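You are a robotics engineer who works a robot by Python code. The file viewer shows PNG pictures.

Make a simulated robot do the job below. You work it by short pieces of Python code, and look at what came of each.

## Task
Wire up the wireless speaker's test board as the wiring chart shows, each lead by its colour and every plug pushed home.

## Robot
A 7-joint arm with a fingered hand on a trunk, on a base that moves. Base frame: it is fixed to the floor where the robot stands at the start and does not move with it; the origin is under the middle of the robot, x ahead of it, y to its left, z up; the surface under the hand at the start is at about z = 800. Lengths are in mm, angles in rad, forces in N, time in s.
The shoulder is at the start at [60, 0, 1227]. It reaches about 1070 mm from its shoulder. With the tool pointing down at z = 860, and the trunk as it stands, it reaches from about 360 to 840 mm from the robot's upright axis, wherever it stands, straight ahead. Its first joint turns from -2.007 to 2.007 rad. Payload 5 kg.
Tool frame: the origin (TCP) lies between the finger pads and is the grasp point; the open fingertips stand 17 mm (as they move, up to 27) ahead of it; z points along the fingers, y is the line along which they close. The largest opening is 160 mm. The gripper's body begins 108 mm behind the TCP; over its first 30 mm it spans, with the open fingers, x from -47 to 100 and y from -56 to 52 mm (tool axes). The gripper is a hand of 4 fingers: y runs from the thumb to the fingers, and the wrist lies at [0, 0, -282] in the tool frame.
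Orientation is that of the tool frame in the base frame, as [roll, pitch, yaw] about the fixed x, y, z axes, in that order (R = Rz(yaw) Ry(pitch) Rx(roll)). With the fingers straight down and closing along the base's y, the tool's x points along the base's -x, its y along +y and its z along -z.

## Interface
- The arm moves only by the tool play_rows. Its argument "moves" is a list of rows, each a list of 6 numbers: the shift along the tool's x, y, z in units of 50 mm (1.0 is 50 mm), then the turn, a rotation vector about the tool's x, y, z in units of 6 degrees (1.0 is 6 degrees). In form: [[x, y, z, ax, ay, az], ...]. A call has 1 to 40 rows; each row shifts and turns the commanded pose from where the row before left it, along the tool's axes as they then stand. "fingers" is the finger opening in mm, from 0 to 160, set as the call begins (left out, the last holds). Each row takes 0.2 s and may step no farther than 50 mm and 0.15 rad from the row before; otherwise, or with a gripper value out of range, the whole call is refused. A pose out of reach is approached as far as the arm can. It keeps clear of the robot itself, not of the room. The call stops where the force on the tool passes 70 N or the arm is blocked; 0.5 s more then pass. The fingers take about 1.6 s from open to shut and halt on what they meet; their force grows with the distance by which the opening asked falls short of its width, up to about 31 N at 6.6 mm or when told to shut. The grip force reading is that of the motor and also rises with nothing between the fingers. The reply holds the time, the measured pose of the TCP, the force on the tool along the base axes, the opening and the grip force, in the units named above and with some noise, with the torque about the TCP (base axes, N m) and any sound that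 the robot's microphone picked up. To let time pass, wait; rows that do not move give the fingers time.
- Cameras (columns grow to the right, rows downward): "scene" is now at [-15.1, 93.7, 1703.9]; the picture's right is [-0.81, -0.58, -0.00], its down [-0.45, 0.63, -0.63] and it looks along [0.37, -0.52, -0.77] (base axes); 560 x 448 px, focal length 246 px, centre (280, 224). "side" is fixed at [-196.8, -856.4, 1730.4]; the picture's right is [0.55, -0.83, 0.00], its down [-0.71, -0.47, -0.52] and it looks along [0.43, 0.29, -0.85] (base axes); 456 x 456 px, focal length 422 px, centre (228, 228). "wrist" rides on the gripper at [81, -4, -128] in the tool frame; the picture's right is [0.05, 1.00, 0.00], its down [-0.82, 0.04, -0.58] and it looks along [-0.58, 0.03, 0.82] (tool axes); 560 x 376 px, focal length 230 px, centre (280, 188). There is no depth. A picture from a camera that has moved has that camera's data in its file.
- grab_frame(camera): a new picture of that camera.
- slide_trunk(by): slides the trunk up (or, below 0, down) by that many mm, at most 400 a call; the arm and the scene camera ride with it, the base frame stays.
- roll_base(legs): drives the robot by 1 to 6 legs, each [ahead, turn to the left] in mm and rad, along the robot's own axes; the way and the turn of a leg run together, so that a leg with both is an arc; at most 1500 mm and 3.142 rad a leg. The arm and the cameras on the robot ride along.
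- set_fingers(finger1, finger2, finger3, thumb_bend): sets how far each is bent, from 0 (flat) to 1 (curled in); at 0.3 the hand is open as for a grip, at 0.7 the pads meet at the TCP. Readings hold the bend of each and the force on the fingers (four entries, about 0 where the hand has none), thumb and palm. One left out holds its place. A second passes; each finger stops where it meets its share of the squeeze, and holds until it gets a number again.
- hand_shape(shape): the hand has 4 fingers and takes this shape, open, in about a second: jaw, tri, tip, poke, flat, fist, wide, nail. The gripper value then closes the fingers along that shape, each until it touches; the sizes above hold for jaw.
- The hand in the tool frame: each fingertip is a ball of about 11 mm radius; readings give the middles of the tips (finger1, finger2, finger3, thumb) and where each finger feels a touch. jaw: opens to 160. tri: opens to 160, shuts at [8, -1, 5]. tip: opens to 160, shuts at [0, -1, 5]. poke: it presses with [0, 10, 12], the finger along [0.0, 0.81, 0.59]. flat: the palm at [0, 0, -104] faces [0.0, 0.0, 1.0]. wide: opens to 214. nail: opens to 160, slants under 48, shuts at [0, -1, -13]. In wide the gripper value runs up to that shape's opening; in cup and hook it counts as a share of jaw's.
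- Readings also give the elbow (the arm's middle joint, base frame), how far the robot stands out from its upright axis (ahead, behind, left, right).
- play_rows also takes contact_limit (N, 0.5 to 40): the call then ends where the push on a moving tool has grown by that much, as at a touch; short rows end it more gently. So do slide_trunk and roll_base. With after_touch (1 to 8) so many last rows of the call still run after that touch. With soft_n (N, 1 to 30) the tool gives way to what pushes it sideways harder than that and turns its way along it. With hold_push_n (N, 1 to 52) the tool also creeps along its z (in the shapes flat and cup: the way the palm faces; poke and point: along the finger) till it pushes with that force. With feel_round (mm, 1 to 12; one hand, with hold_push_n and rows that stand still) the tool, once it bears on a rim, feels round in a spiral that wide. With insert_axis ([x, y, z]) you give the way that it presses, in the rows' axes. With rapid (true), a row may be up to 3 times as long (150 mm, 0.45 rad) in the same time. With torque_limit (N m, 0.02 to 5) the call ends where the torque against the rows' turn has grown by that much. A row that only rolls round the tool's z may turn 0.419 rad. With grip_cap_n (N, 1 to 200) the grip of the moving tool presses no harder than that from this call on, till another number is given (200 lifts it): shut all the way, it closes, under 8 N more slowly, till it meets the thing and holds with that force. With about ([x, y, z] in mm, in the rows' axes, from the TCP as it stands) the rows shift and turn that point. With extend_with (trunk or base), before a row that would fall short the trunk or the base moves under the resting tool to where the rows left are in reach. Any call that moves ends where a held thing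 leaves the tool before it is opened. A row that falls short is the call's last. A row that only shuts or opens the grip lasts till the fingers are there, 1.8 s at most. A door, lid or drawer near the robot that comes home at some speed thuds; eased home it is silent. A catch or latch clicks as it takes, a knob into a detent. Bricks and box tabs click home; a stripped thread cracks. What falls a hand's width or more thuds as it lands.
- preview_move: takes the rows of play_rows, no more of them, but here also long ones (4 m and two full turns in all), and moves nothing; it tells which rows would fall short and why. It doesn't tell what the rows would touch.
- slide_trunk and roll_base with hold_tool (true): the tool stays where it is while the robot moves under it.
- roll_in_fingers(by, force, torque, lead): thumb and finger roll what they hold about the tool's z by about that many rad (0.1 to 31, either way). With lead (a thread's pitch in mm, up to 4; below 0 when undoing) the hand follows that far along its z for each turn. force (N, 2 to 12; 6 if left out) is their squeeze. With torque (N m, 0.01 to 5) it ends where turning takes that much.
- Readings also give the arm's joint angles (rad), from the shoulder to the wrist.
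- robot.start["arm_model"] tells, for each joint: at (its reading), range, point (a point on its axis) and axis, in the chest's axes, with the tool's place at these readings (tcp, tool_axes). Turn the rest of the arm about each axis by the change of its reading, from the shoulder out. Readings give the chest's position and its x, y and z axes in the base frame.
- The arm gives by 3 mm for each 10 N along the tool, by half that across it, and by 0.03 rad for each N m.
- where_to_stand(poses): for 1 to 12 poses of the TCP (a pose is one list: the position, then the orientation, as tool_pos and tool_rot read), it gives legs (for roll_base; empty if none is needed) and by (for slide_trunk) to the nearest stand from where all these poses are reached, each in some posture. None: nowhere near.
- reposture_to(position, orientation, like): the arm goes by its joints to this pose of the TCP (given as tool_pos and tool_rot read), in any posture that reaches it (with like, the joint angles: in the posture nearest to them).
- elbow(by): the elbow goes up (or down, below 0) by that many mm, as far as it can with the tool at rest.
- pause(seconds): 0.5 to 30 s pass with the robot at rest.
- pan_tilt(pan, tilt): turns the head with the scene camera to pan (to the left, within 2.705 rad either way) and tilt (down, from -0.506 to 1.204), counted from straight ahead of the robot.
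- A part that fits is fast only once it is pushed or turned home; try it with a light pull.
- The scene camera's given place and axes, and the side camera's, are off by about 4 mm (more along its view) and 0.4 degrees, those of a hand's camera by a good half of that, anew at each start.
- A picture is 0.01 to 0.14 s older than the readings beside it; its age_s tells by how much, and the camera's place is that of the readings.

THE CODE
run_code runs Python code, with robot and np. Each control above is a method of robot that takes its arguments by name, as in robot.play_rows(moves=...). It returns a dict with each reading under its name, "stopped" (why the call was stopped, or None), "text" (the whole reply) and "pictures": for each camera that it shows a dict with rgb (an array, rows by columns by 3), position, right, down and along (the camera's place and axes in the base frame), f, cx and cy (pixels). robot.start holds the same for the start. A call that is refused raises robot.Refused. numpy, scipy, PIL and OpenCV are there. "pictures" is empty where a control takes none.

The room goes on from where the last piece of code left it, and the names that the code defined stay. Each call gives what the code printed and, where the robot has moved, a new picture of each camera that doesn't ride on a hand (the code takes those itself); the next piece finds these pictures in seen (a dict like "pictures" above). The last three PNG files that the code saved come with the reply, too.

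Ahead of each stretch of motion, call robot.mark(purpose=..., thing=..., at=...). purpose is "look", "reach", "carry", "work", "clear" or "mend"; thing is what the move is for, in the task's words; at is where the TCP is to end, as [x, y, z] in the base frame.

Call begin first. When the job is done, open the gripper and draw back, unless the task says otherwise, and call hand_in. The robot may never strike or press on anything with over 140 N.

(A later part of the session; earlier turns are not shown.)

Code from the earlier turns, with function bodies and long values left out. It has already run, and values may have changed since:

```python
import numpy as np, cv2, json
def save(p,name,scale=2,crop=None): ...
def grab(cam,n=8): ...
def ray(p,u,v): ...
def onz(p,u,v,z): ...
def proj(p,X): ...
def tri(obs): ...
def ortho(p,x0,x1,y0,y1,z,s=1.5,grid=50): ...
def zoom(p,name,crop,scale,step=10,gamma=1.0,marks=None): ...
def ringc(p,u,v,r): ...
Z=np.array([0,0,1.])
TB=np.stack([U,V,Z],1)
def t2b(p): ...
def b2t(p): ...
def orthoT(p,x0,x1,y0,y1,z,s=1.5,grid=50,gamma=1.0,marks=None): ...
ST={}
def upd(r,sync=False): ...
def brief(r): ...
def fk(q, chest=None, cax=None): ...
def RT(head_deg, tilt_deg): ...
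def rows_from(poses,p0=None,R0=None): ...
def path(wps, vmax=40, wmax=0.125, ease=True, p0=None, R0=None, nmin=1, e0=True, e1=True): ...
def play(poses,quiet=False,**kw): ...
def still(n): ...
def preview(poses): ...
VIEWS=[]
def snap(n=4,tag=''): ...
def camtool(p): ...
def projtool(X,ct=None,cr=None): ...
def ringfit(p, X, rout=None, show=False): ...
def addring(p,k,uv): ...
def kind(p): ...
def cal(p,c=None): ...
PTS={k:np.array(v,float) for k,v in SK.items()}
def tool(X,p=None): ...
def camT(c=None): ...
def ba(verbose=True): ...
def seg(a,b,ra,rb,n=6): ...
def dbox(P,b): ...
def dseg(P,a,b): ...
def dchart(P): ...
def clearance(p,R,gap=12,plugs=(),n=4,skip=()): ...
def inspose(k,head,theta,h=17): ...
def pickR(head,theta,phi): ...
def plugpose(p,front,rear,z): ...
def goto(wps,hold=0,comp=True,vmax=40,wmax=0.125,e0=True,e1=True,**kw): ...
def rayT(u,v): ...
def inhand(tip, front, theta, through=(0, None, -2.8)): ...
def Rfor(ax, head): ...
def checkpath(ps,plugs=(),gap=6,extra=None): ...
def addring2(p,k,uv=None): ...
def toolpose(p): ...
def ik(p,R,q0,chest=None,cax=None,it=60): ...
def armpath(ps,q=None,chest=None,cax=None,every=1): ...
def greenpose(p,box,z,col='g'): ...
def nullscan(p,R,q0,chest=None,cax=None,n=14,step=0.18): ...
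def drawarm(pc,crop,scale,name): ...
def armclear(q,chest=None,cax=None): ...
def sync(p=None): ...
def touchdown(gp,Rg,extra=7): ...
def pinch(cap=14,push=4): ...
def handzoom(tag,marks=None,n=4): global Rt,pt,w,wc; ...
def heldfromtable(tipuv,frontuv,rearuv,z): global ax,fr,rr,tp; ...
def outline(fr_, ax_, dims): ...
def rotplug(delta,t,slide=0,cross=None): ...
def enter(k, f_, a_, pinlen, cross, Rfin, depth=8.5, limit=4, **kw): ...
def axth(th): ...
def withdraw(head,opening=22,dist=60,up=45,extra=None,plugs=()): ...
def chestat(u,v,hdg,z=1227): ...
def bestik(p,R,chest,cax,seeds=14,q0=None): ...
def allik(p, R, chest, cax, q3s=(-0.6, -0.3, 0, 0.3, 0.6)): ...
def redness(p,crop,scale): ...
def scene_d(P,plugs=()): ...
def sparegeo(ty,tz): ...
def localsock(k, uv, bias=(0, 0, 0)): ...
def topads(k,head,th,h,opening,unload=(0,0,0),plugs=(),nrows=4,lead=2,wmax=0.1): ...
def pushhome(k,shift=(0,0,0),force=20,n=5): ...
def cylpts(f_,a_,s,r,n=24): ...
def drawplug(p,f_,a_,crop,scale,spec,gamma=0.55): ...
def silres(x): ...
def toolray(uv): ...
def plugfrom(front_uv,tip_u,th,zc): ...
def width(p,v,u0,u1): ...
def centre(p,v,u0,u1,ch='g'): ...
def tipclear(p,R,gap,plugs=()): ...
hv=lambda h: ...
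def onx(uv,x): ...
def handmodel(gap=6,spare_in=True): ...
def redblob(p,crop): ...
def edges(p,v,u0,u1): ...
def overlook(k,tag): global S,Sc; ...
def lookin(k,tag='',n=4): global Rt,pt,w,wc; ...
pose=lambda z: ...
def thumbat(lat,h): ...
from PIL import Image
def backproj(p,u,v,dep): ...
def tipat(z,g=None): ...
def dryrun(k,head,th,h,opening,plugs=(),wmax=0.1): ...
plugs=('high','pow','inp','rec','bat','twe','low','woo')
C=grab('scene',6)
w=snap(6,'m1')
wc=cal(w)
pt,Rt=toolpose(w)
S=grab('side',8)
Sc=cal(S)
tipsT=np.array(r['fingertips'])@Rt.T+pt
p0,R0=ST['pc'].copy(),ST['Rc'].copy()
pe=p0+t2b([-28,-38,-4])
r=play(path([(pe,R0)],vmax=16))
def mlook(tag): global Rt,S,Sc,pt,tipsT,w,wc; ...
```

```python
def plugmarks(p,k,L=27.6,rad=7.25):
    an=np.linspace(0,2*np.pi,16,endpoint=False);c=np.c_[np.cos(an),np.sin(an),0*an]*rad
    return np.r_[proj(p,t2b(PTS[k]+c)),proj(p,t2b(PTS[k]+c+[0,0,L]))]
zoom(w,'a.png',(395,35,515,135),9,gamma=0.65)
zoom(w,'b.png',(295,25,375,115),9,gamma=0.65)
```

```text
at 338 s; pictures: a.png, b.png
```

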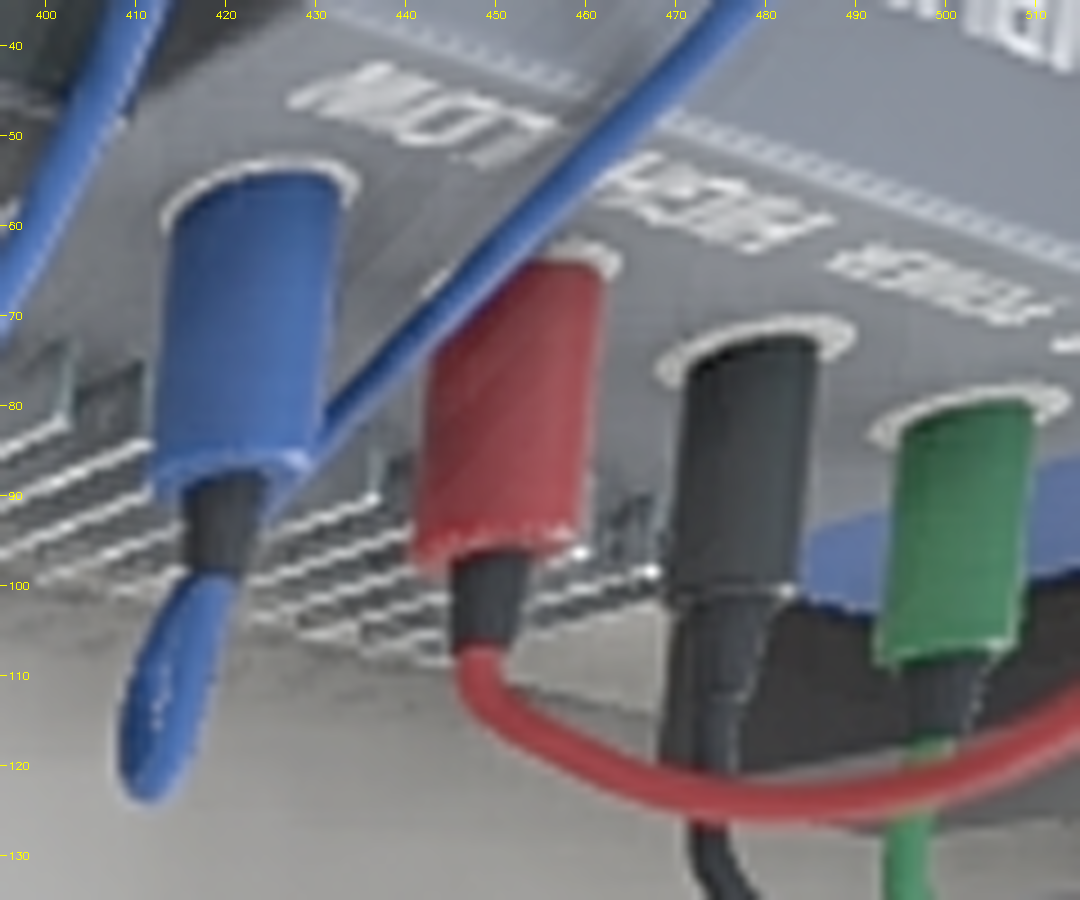

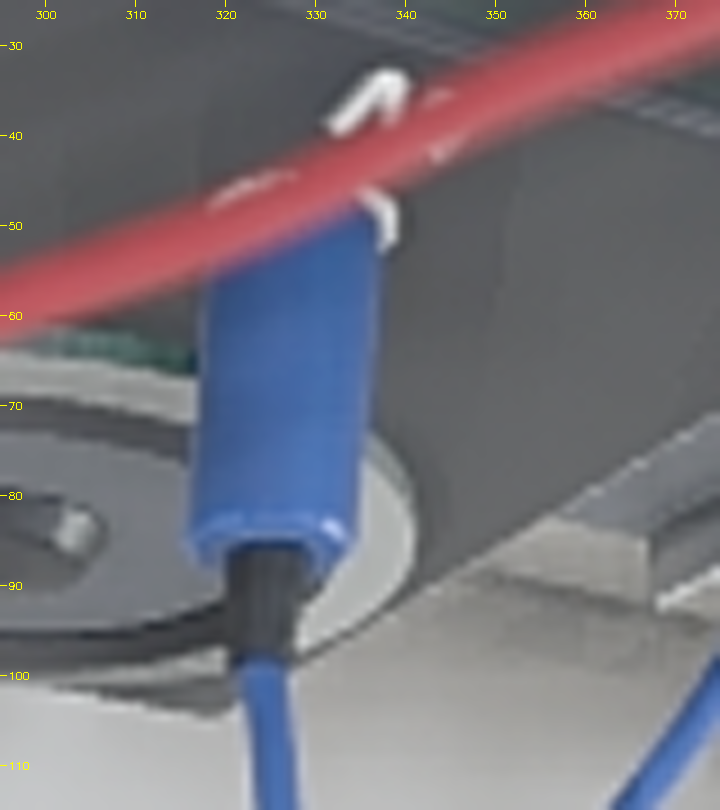

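```python
V={v['tag']:v for v in VIEWS}
def crop(p,k,sc=12,hw=16,up=14,dn=44):
    pc=cal(p);c=proj(pc,t2b(PTS[k])).astype(int)
    x0,y0=c[0]-hw,max(0,c[1]-up)
    return zoom(p,None,(x0,y0,x0+2*hw,y0+up+dn),sc,gamma=0.65)
for tag,fn in (('final','a.png'),('m1','b.png')):
    ims=[crop(V[tag],k) for k in ('twe','woo','low','high')]
    Image.fromarray(np.hstack([np.asarray(i) for i in ims]).astype(np.uint8)).save(fn)
ims=[crop(V['b16'],k,sc=9,hw=22,up=14,dn=66) for k in ('low','high')]
Image.fromarray(np.hstack([np.asarray(i) for i in ims]).astype(np.uint8)).save('c.png')
```

```text
at 338 s; pictures: a.png, b.png, c.png
```

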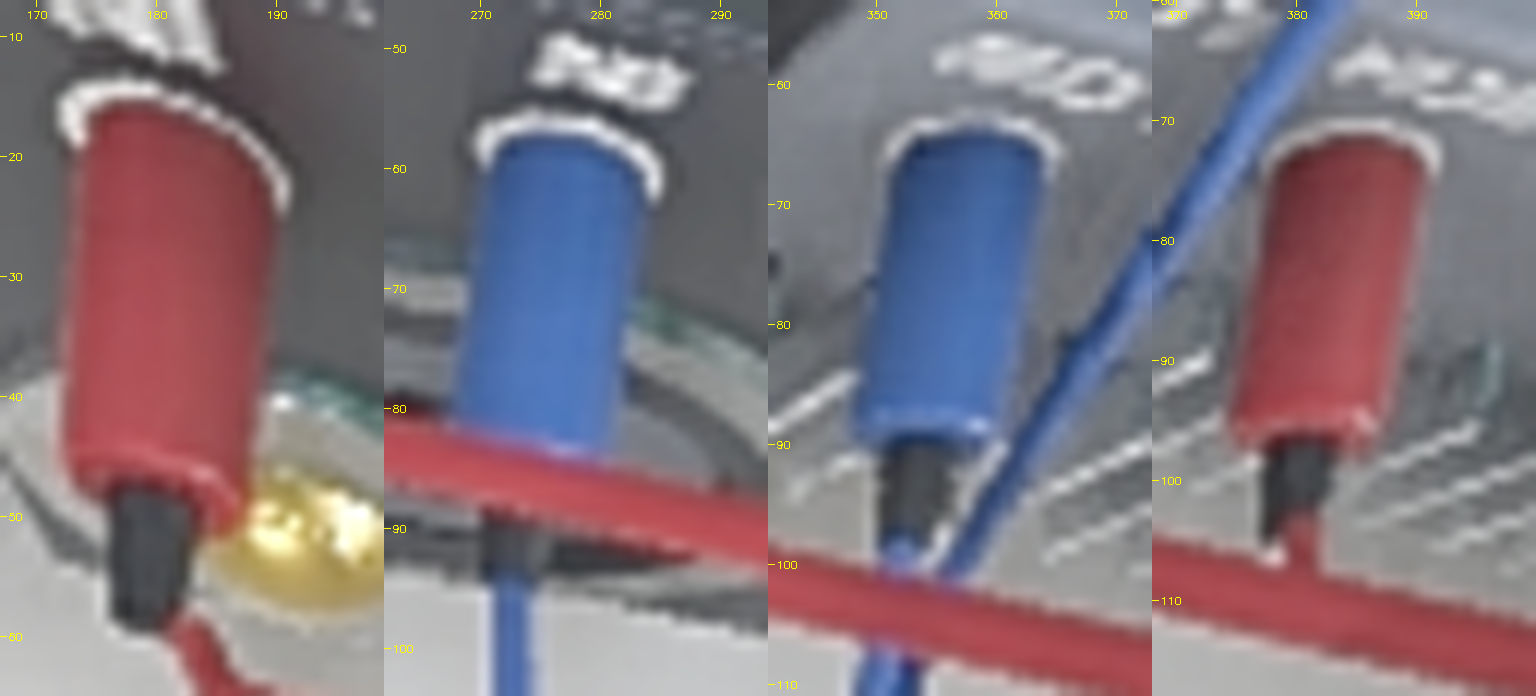

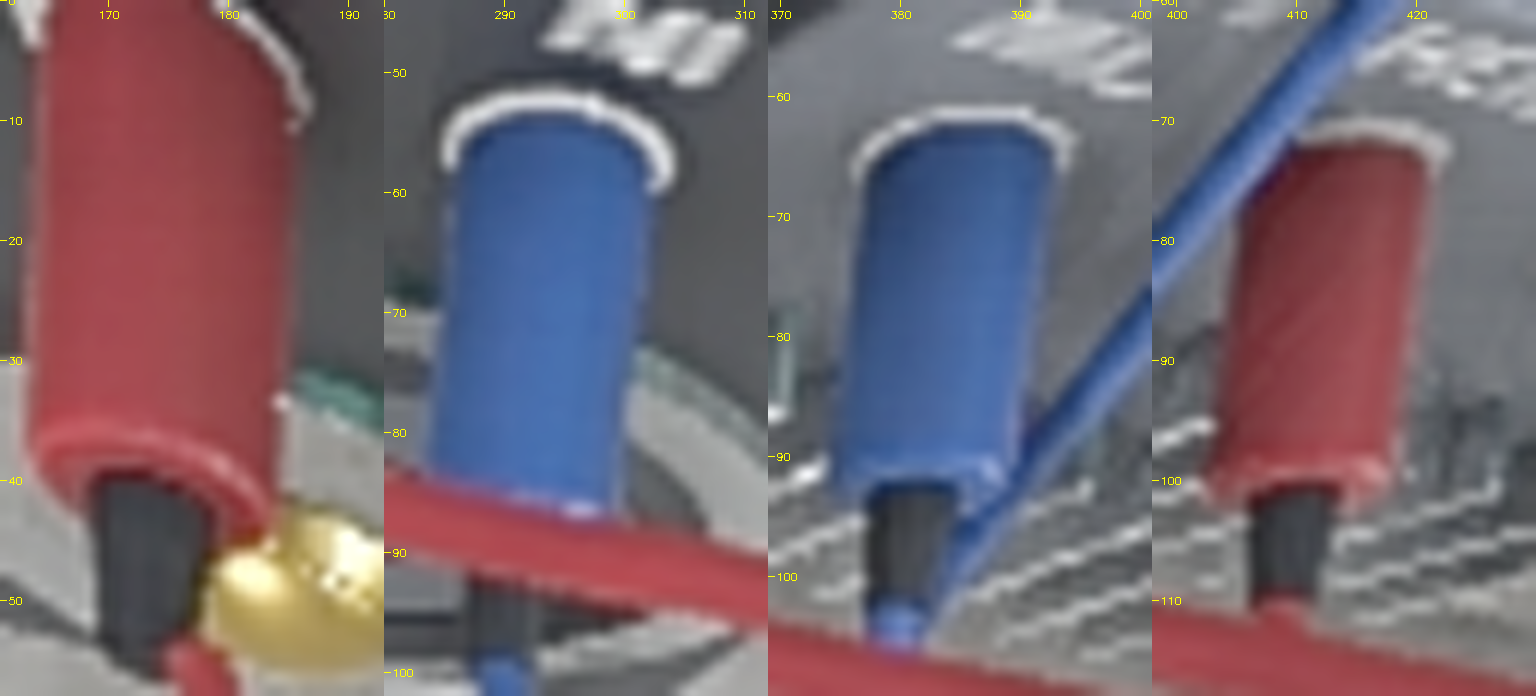

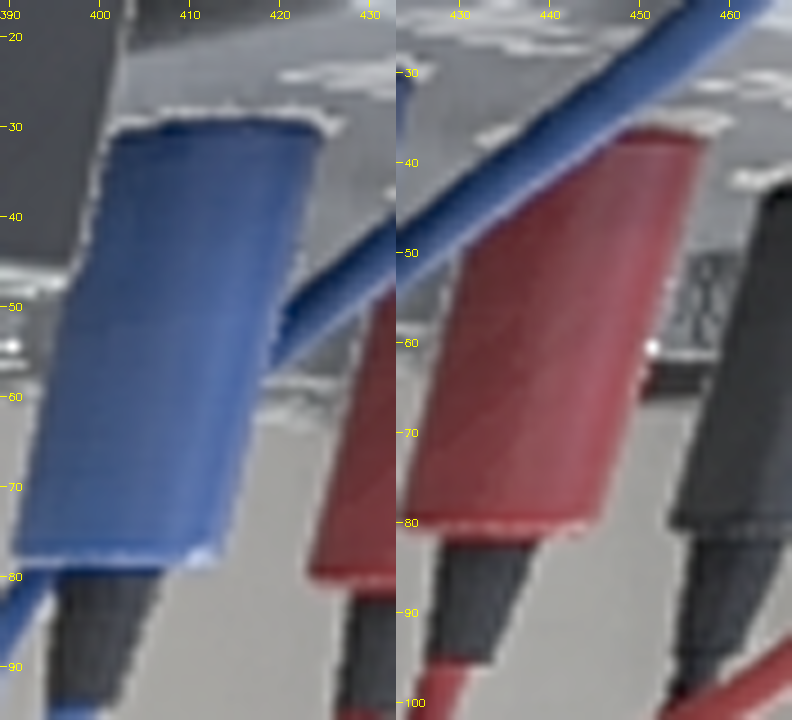

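```python
sync(w);p0,R0=ST['pc'].copy(),ST['Rc'].copy()
pf=t2b([-325,-575,1040]);Rf=RT(108,-50)
ps=path([(p0+t2b([5,28,42]),R0),(pf,Rf)],vmax=26,wmax=0.1)
checkpath(ps,plugs,70);armpath(ps,every=2)
robot.mark(purpose='clear',thing='wired test board',at=[float(x) for x in pf])
r=play(ps[:3],quiet=True) if False else play(ps)
w=snap(8,'final2');wc=cal(w);save(w,'w.png',2)
zoom(w,'a.png',(150,0,560,150),4,gamma=0.65)
S=grab('side',8);zoom(S,'s.png',(205,165,345,415),4,gamma=0.7)
```

```text
clear: [(57.0, 'tips', 'loop_red'), (74.0, 'tips', 'loop_red'), (97.0, 'tips', 'loop_red'), (117.0, 'tips', 'loop_red'), (137.0, 'tips', 'loop_red'), (155.0, 'tips', 'loop_red'), (168.0, 'tips', 'loop_red'), (174.0, 'tips', 'loop_red')]
arm: [(227, 'loop_red', np.float64(0.0)), (267, 'loop_red', np.float64(0.0)), (304, 'chart', np.float64(0.0)), (319, 'chart', np.float64(0.0))] 
 q end [ 0.38  0.96 -1.05  1.95  1.11  1.91  1.66] elbow [ -70. -446. 1437.] wrist [-392. -370. 1221.]
t 340.4 stop: None | tcp(T) [-324.8 -572.9 1039.7] F(T) [ 0.4 -0.6 -0.1] M(T) [0.   0.01 0.  ] gap 70.4 gf 0.0 ff [0.0, 0.0, 0.0, 0.0, 0.0, 0.1]
   cmd-meas [-0.2 -2.1  0.3] [ 0.32 -0.19  0.21] q [0.393, 0.956, -1.044, 1.953, 1.122, 1.902, 1.646] elbow(T) [ -72. -441. 1439.] chest [86.5, -45.3, 1231.3]
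   tips [[30.1, 125.4, -15.1], [-0.6, 46.4, 5.3], [-30.5, 124.5, -14.5], [0.9, -47.3, 2.6]]
   >> joints allow a turn about the tool's z of: [1.745, -4.887]
   >> stops so far: 1, the hardest at 75 N
at 340 s; pictures: scene, side, w.png, a.png, s.png
```

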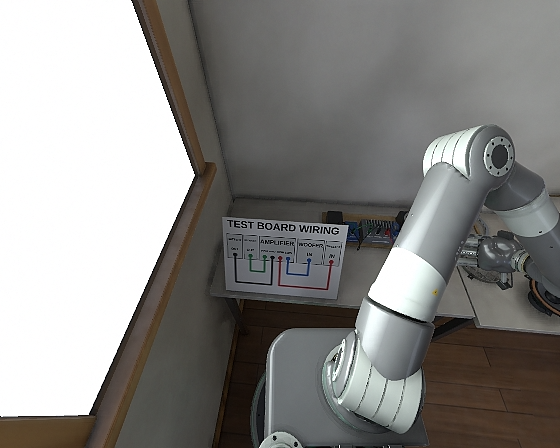

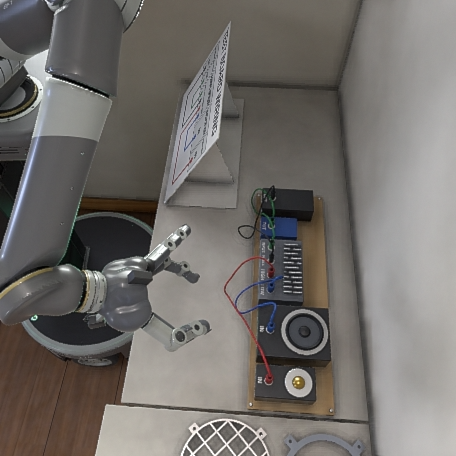

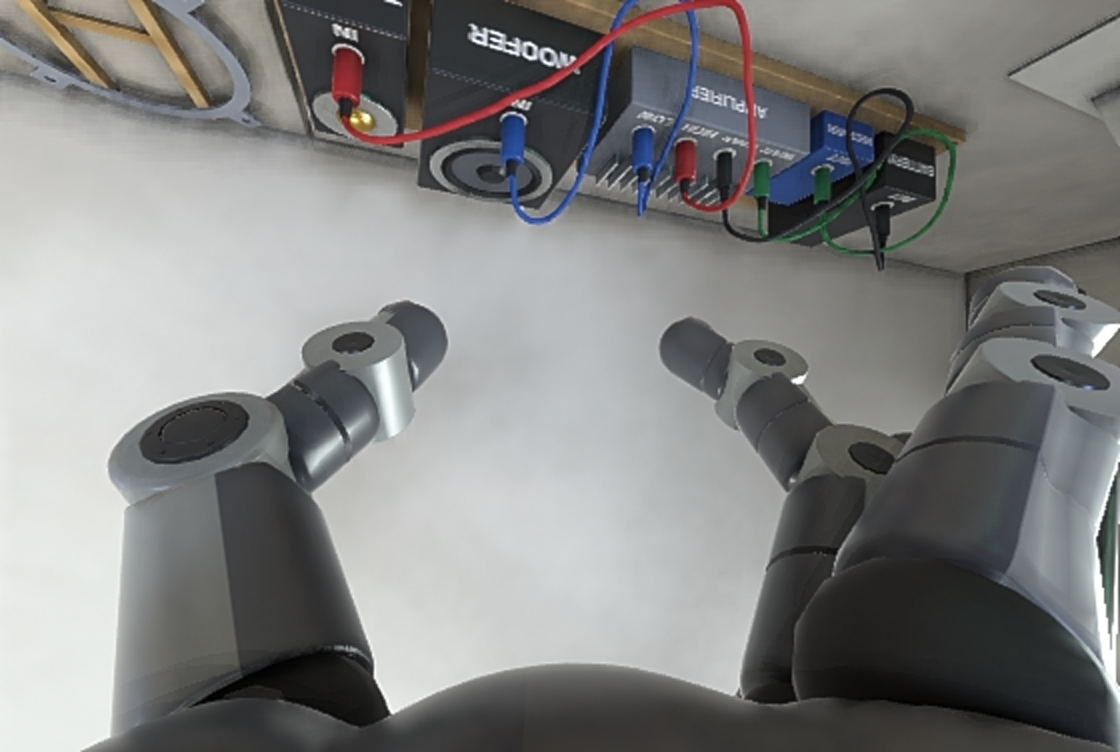

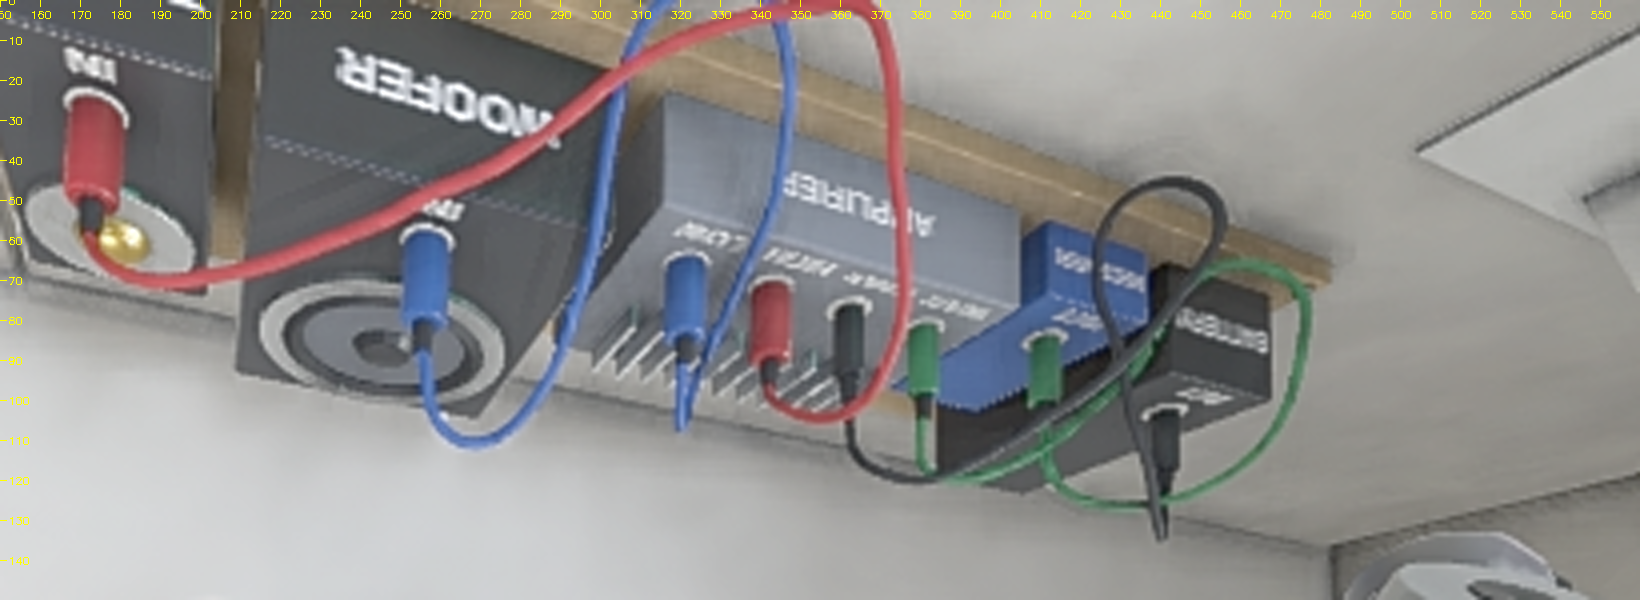

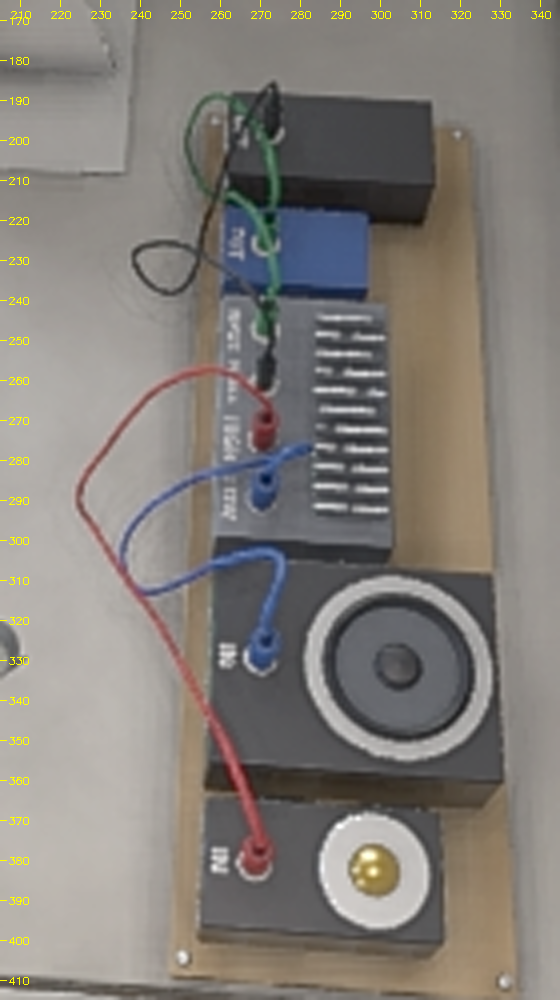

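```python
from scipy.ndimage import map_coordinates
from PIL import ImageDraw
def strip(p,k,dl=0):
    pc=cal(p);c=t2b(PTS[k]);cam=np.array(pc['position']);n=cam-c;el=np.degrees(np.arctan2(n[2],np.hypot(n[0],n[1])));n[2]=0;n/=np.linalg.norm(n);t=np.cross(Z,n)
    hs=np.arange(36,-8,-0.1);ls=np.arange(-12,12.01,0.1)
    P=c+n*7.25+hs[:,None,None]*Z+ls[None,:,None]*t
    uv=proj(pc,P.reshape(-1,3))
    im=np.stack([map_coordinates(np.asarray(p['rgb'],float)[...,i],[uv[:,1]-0.5,uv[:,0]-0.5],order=3,mode='constant') for i in range(3)],-1).reshape(len(hs),len(ls),3)
    return np.clip(im,0,255),hs,el,np.linalg.norm(cam-c)
print([v['tag'] for v in VIEWS][-45:])
V={v['tag']:v for v in VIEWS}
def sheet(items,fn):
    out=[]
    for tag,k in items:
        im,hs,el,dist=strip(V[tag],k);im=Image.fromarray((255*(im/255)**0.7).astype(np.uint8));dr=ImageDraw.Draw(im)
        dr.text((2,2),f'{tag} {k} el{el:.0f} d{dist:.0f}',fill=(255,255,0))
        for h in range(-5,36,5): y=(36-h)*10;dr.line([(0,y),(8,y)],fill=(255,255,0));dr.text((10,y-5),str(h),fill=(255,255,0))
        out.append(np.asarray(im))
    Image.fromarray(np.hstack(out)).resize((int(241*len(out)*1.6),704),Image.BICUBIC).save(fn)
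sheet([('final2',k) for k in ('twe','woo','low','high')],'a.png')
sheet([('m2','low'),('m2','high'),('b16','low'),('b16','high')],'b.png')
```

```text
['red_laid', 'red_laid', 'red_over', 'red_over', 'red_in', 'red_pads', '', 'high_back', 'red2_pre', 'red2_down', 'red2_lift', 'red2_mid', 'red2_top', 'red2_over', 'red2_in', 'red2_pads', '', 'blue_hover', 'blue_gap', 'b0', 'b1', 'b2', 'b3', 'b4', 'b5', 'b6', 'b7', 'b8', 'b9', 'b10', 'b11', 'b12', '', 'b13', 'b14', 'b15', 'b16', 'b17', 'b18', 'b19', 'b20', 'final', 'm1', 'm2', 'final2']
at 340 s; pictures: a.png, b.png
```

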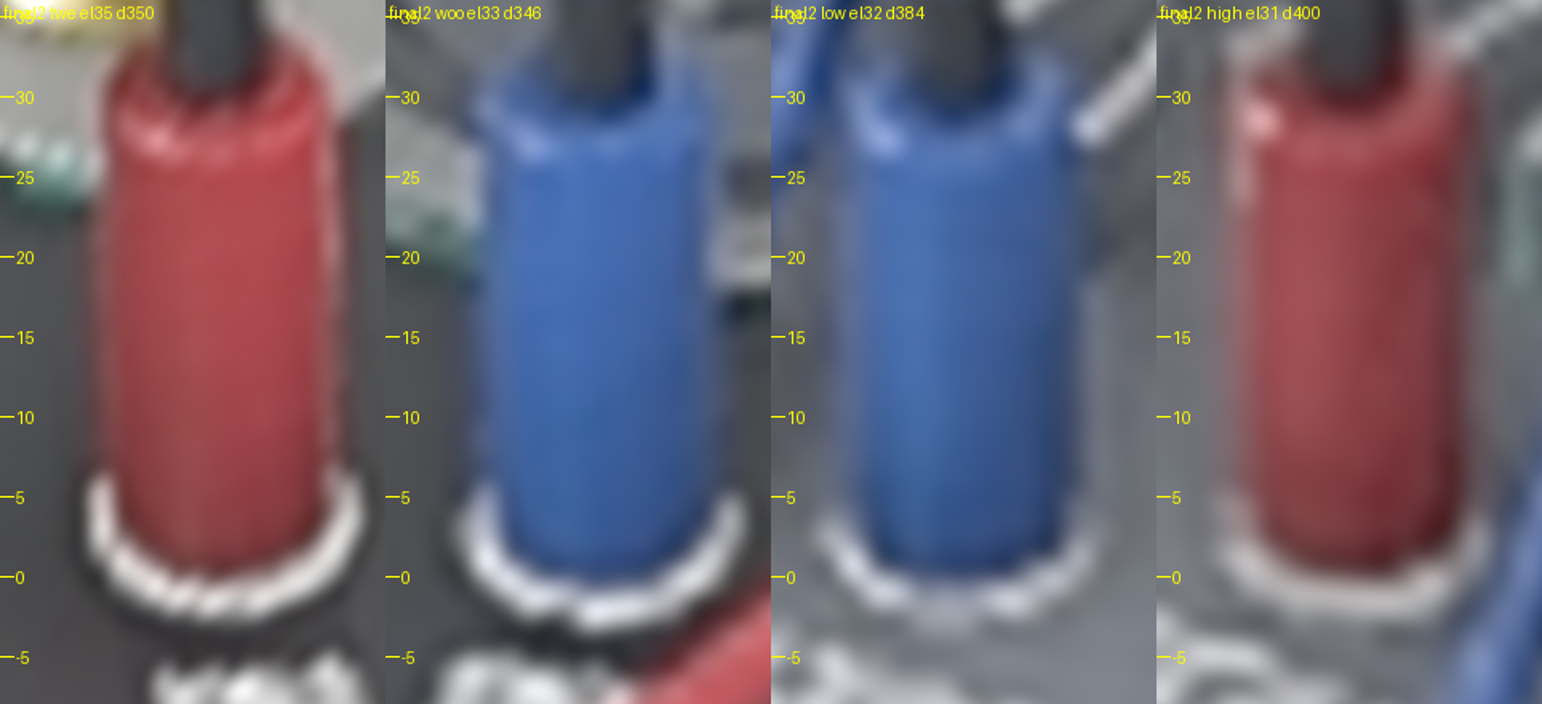

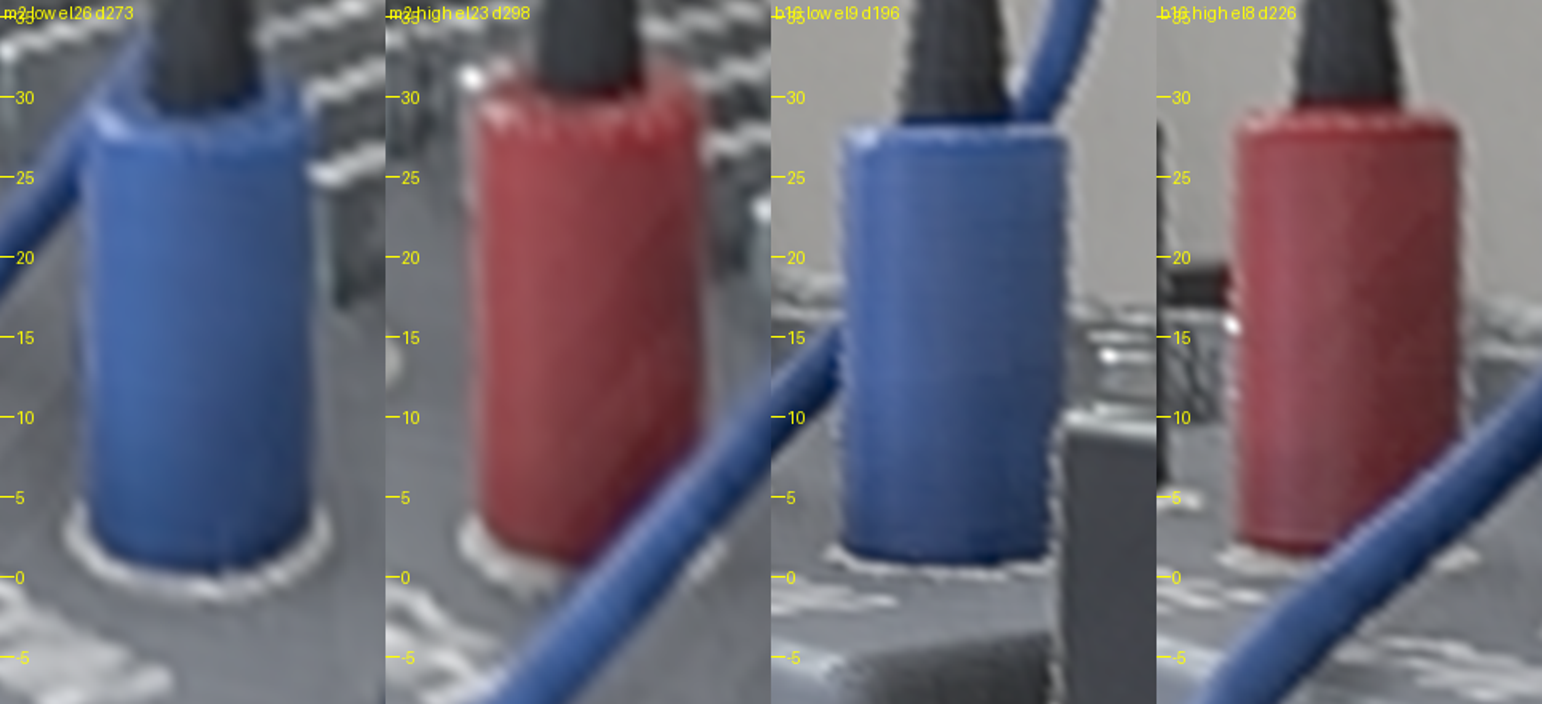

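```python
sheet([('final',k) for k in ('twe','woo','low','high')],'a.png')
sheet([('m1',k) for k in ('woo','low','high')]+[('m2','woo')],'b.png')
def ringw(tag,k):
    p=V[tag];pc=cal(p);im,hs,el,dist=strip(p,k)
    g=im.min(2)  # whiteness
    out=[]
    for j in range(90,151,10):
        col=g[:,j-4:j+5].mean(1);m=(hs<3)&(hs>-4.5);c=col[m];h=hs[m]
        i=c.argmax();lo=c[:8].mean();hi=c[-8:].mean()
        out.append((c[:i]-lo).clip(0).sum()*0.1/(215-lo)+(c[i:]-hi).clip(0).sum()*0.1/(215-hi))
    return round(el),np.round(np.median(out),2)
for tag in ('final','m1','final2'):
    print(tag,{k:ringw(tag,k) for k in ('twe','woo','low','high')})
```

```text
final {'twe': (26, np.float64(0.63)), 'woo': (24, np.float64(1.21)), 'low': (24, np.float64(0.73)), 'high': (23, np.float64(0.82))}
m1 {'twe': (30, np.float64(0.29)), 'woo': (26, np.float64(1.2)), 'low': (25, np.float64(0.81)), 'high': (23, np.float64(0.79))}
final2 {'twe': (35, np.float64(1.8)), 'woo': (33, np.float64(1.92)), 'low': (32, np.float64(1.16)), 'high': (31, np.float64(1.42))}
at 340 s; pictures: a.png, b.png
```

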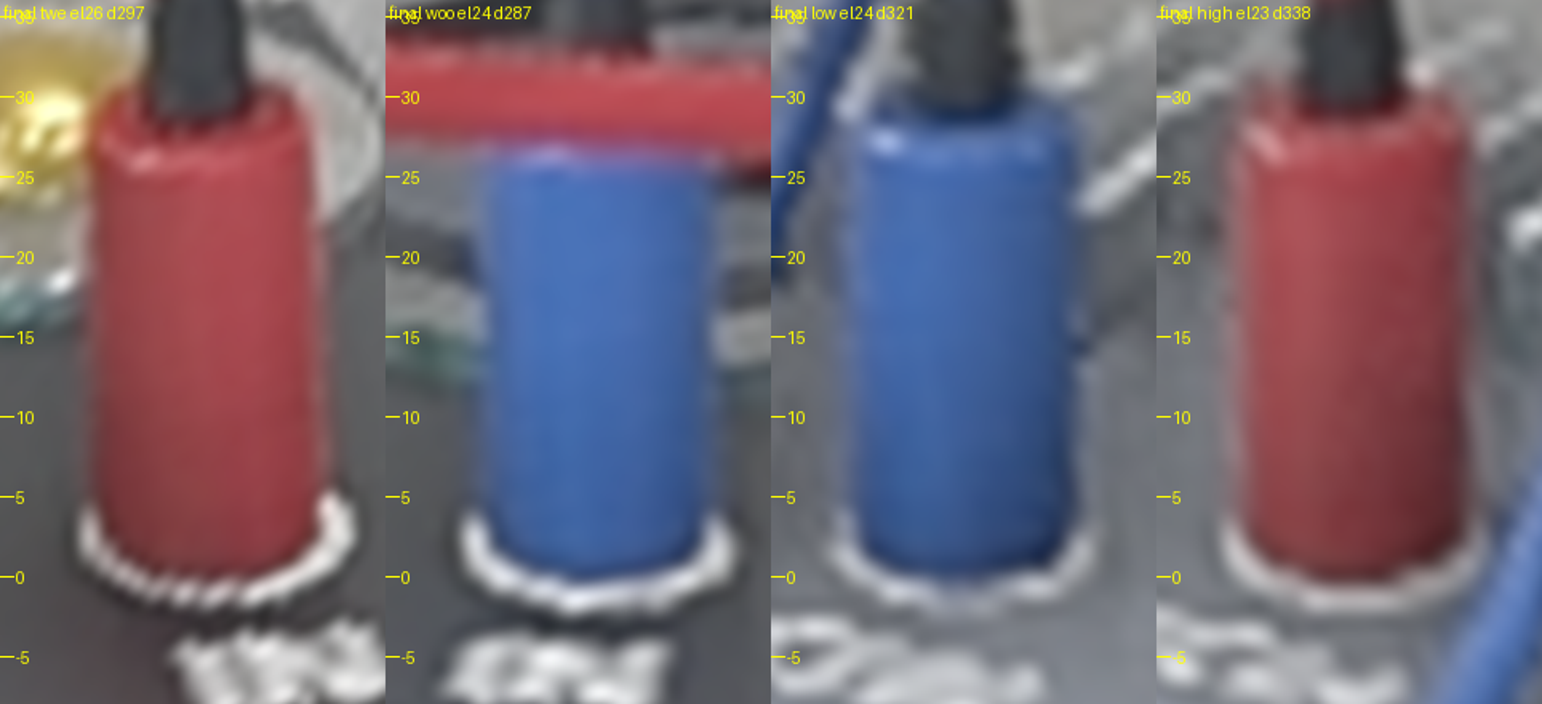

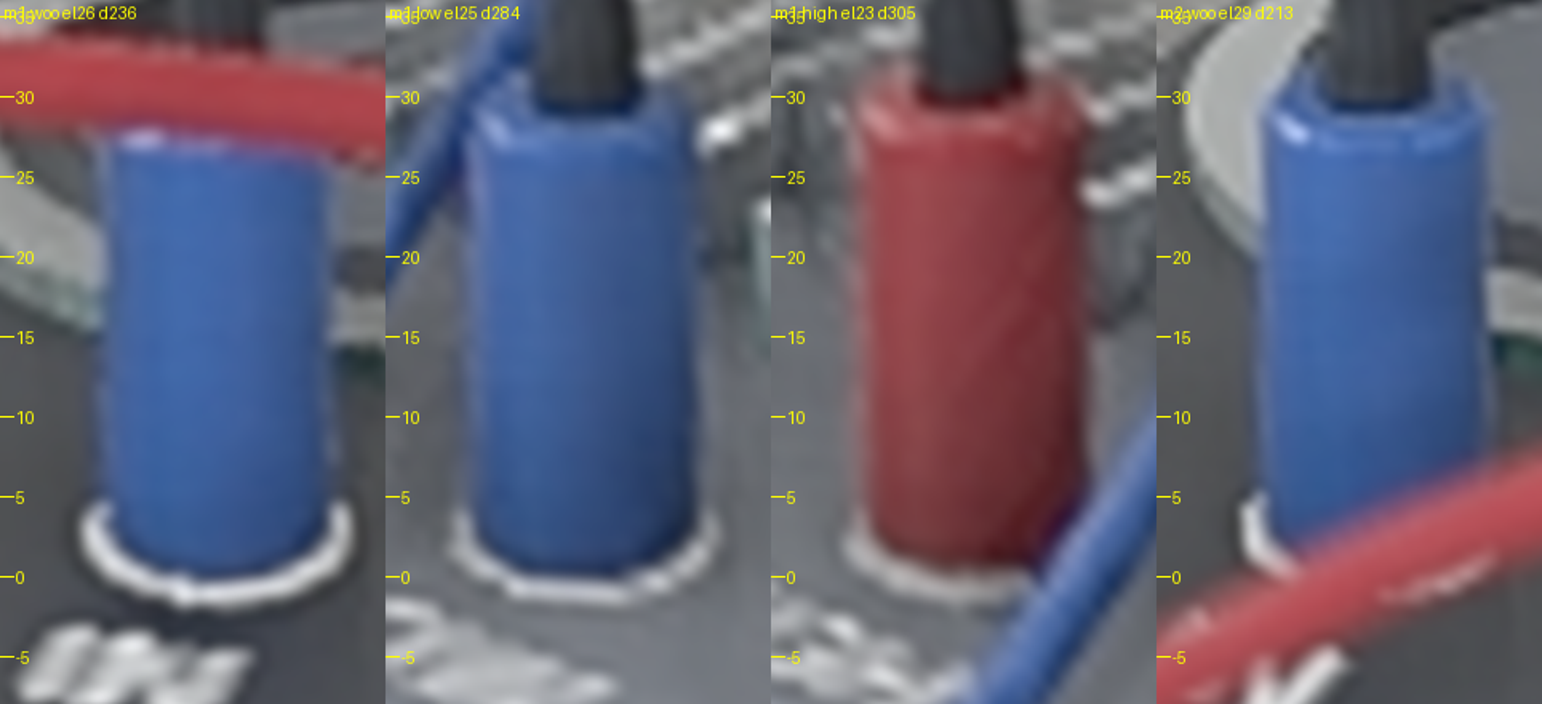

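```python
s0=np.asarray(robot.start['pictures']['side']['rgb']);s1=np.asarray(grab('side',4)['rgb'])
c0=np.asarray(robot.start['pictures']['scene']['rgb'])
Image.fromarray(np.hstack([s0,s1.astype(np.uint8)])).resize((1824,912),Image.BICUBIC).save('s.png')
C=grab('scene',8);zoom(C,'c.png',(215,205,360,305),9,gamma=0.9)
```

```text
at 340 s; pictures: s.png, c.png
```

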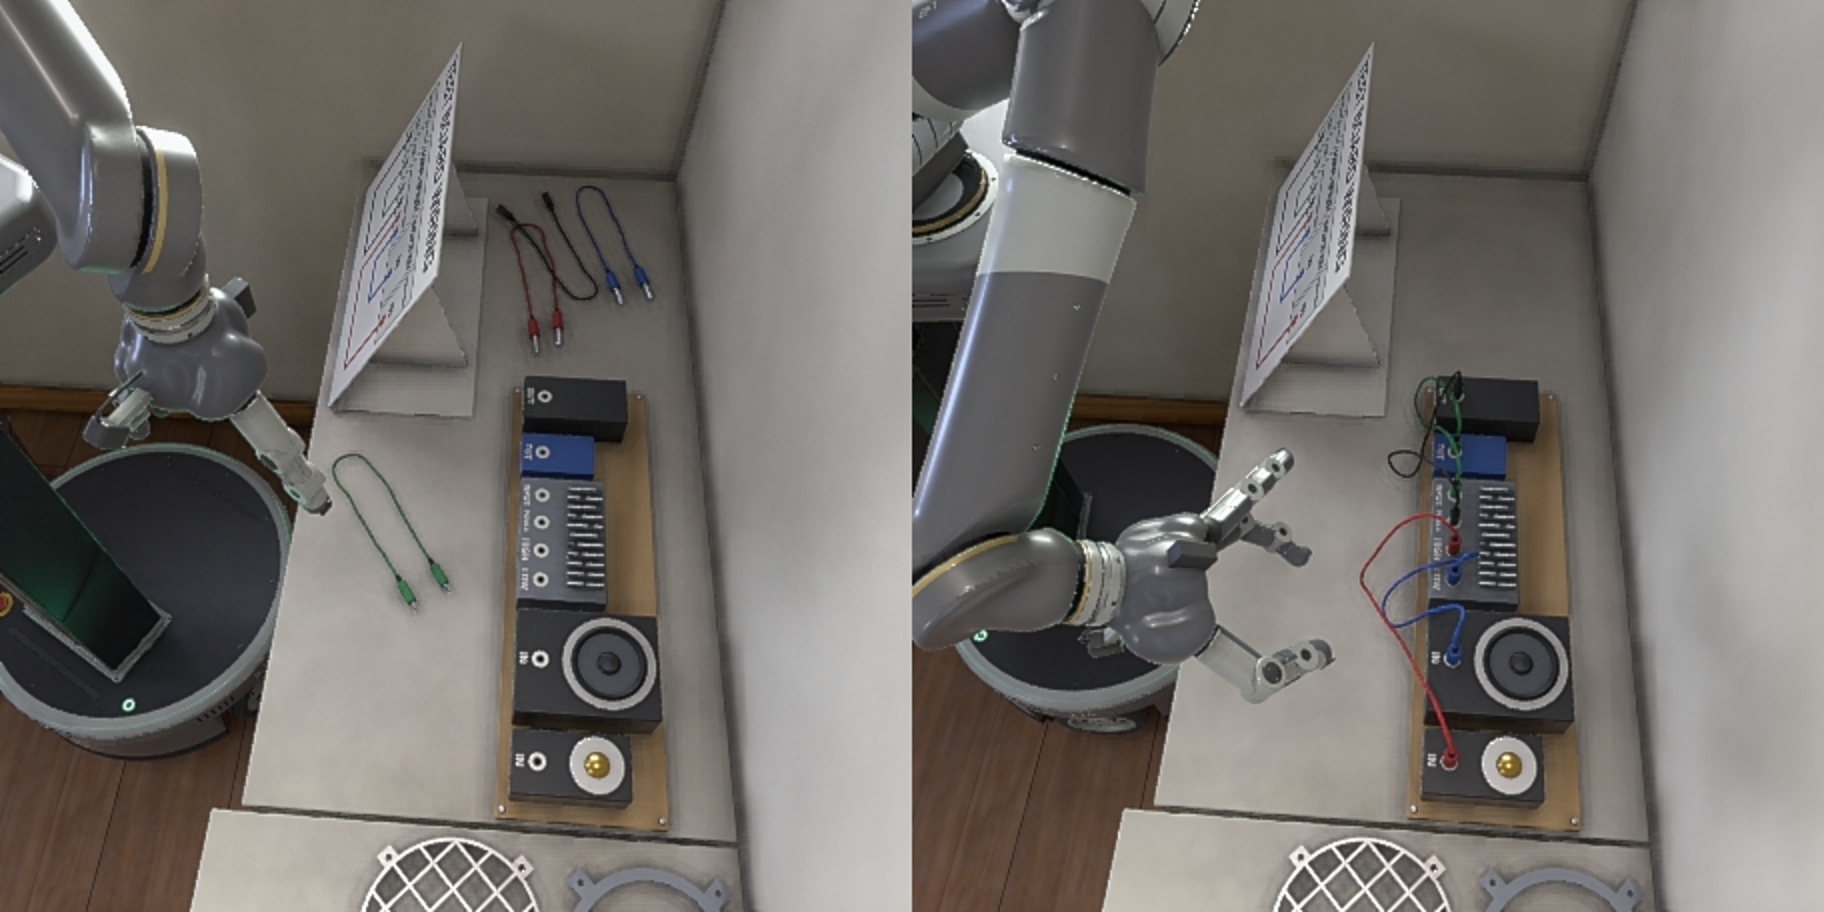

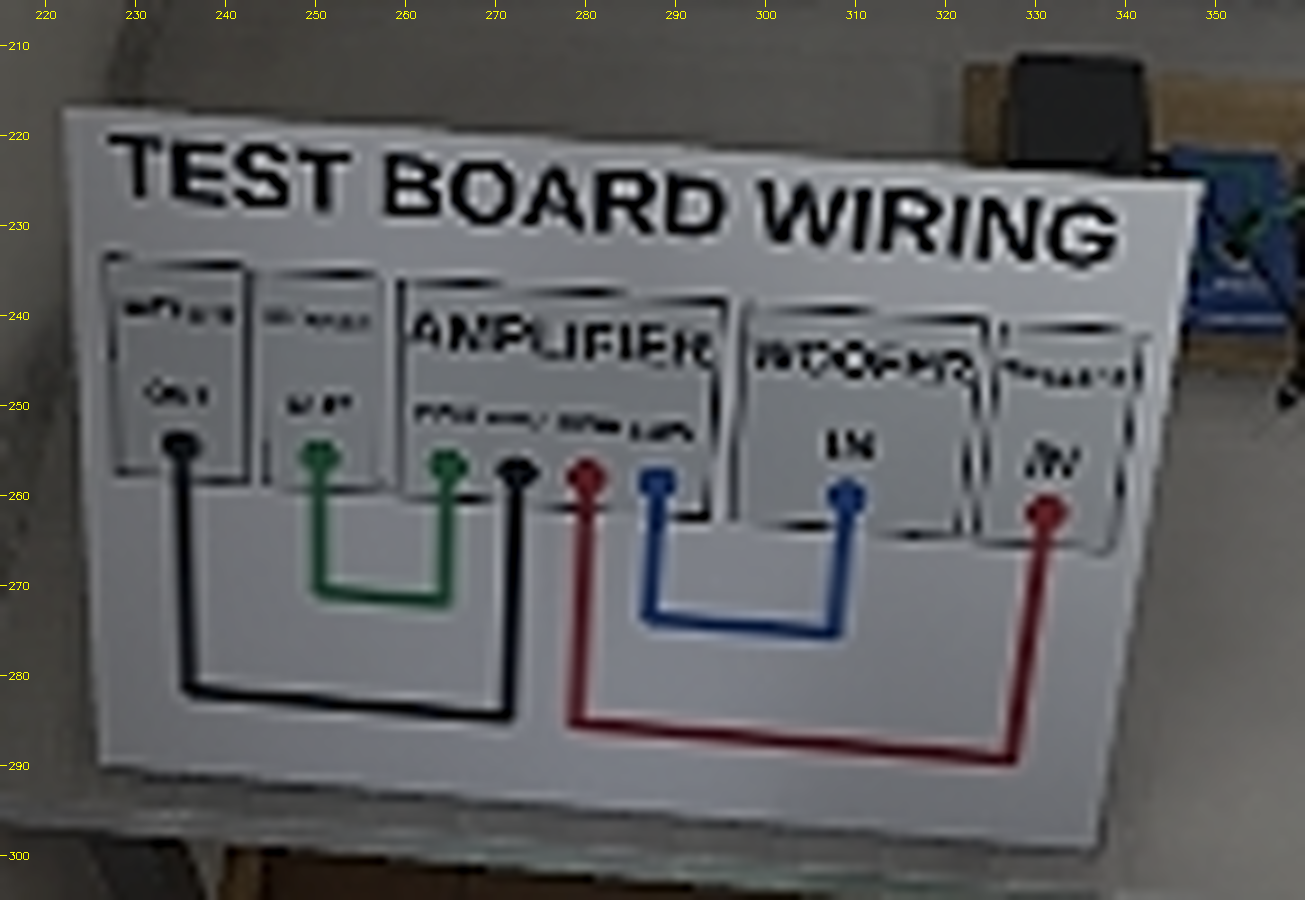

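Request:
hand_in()

```text
Handed in.
```

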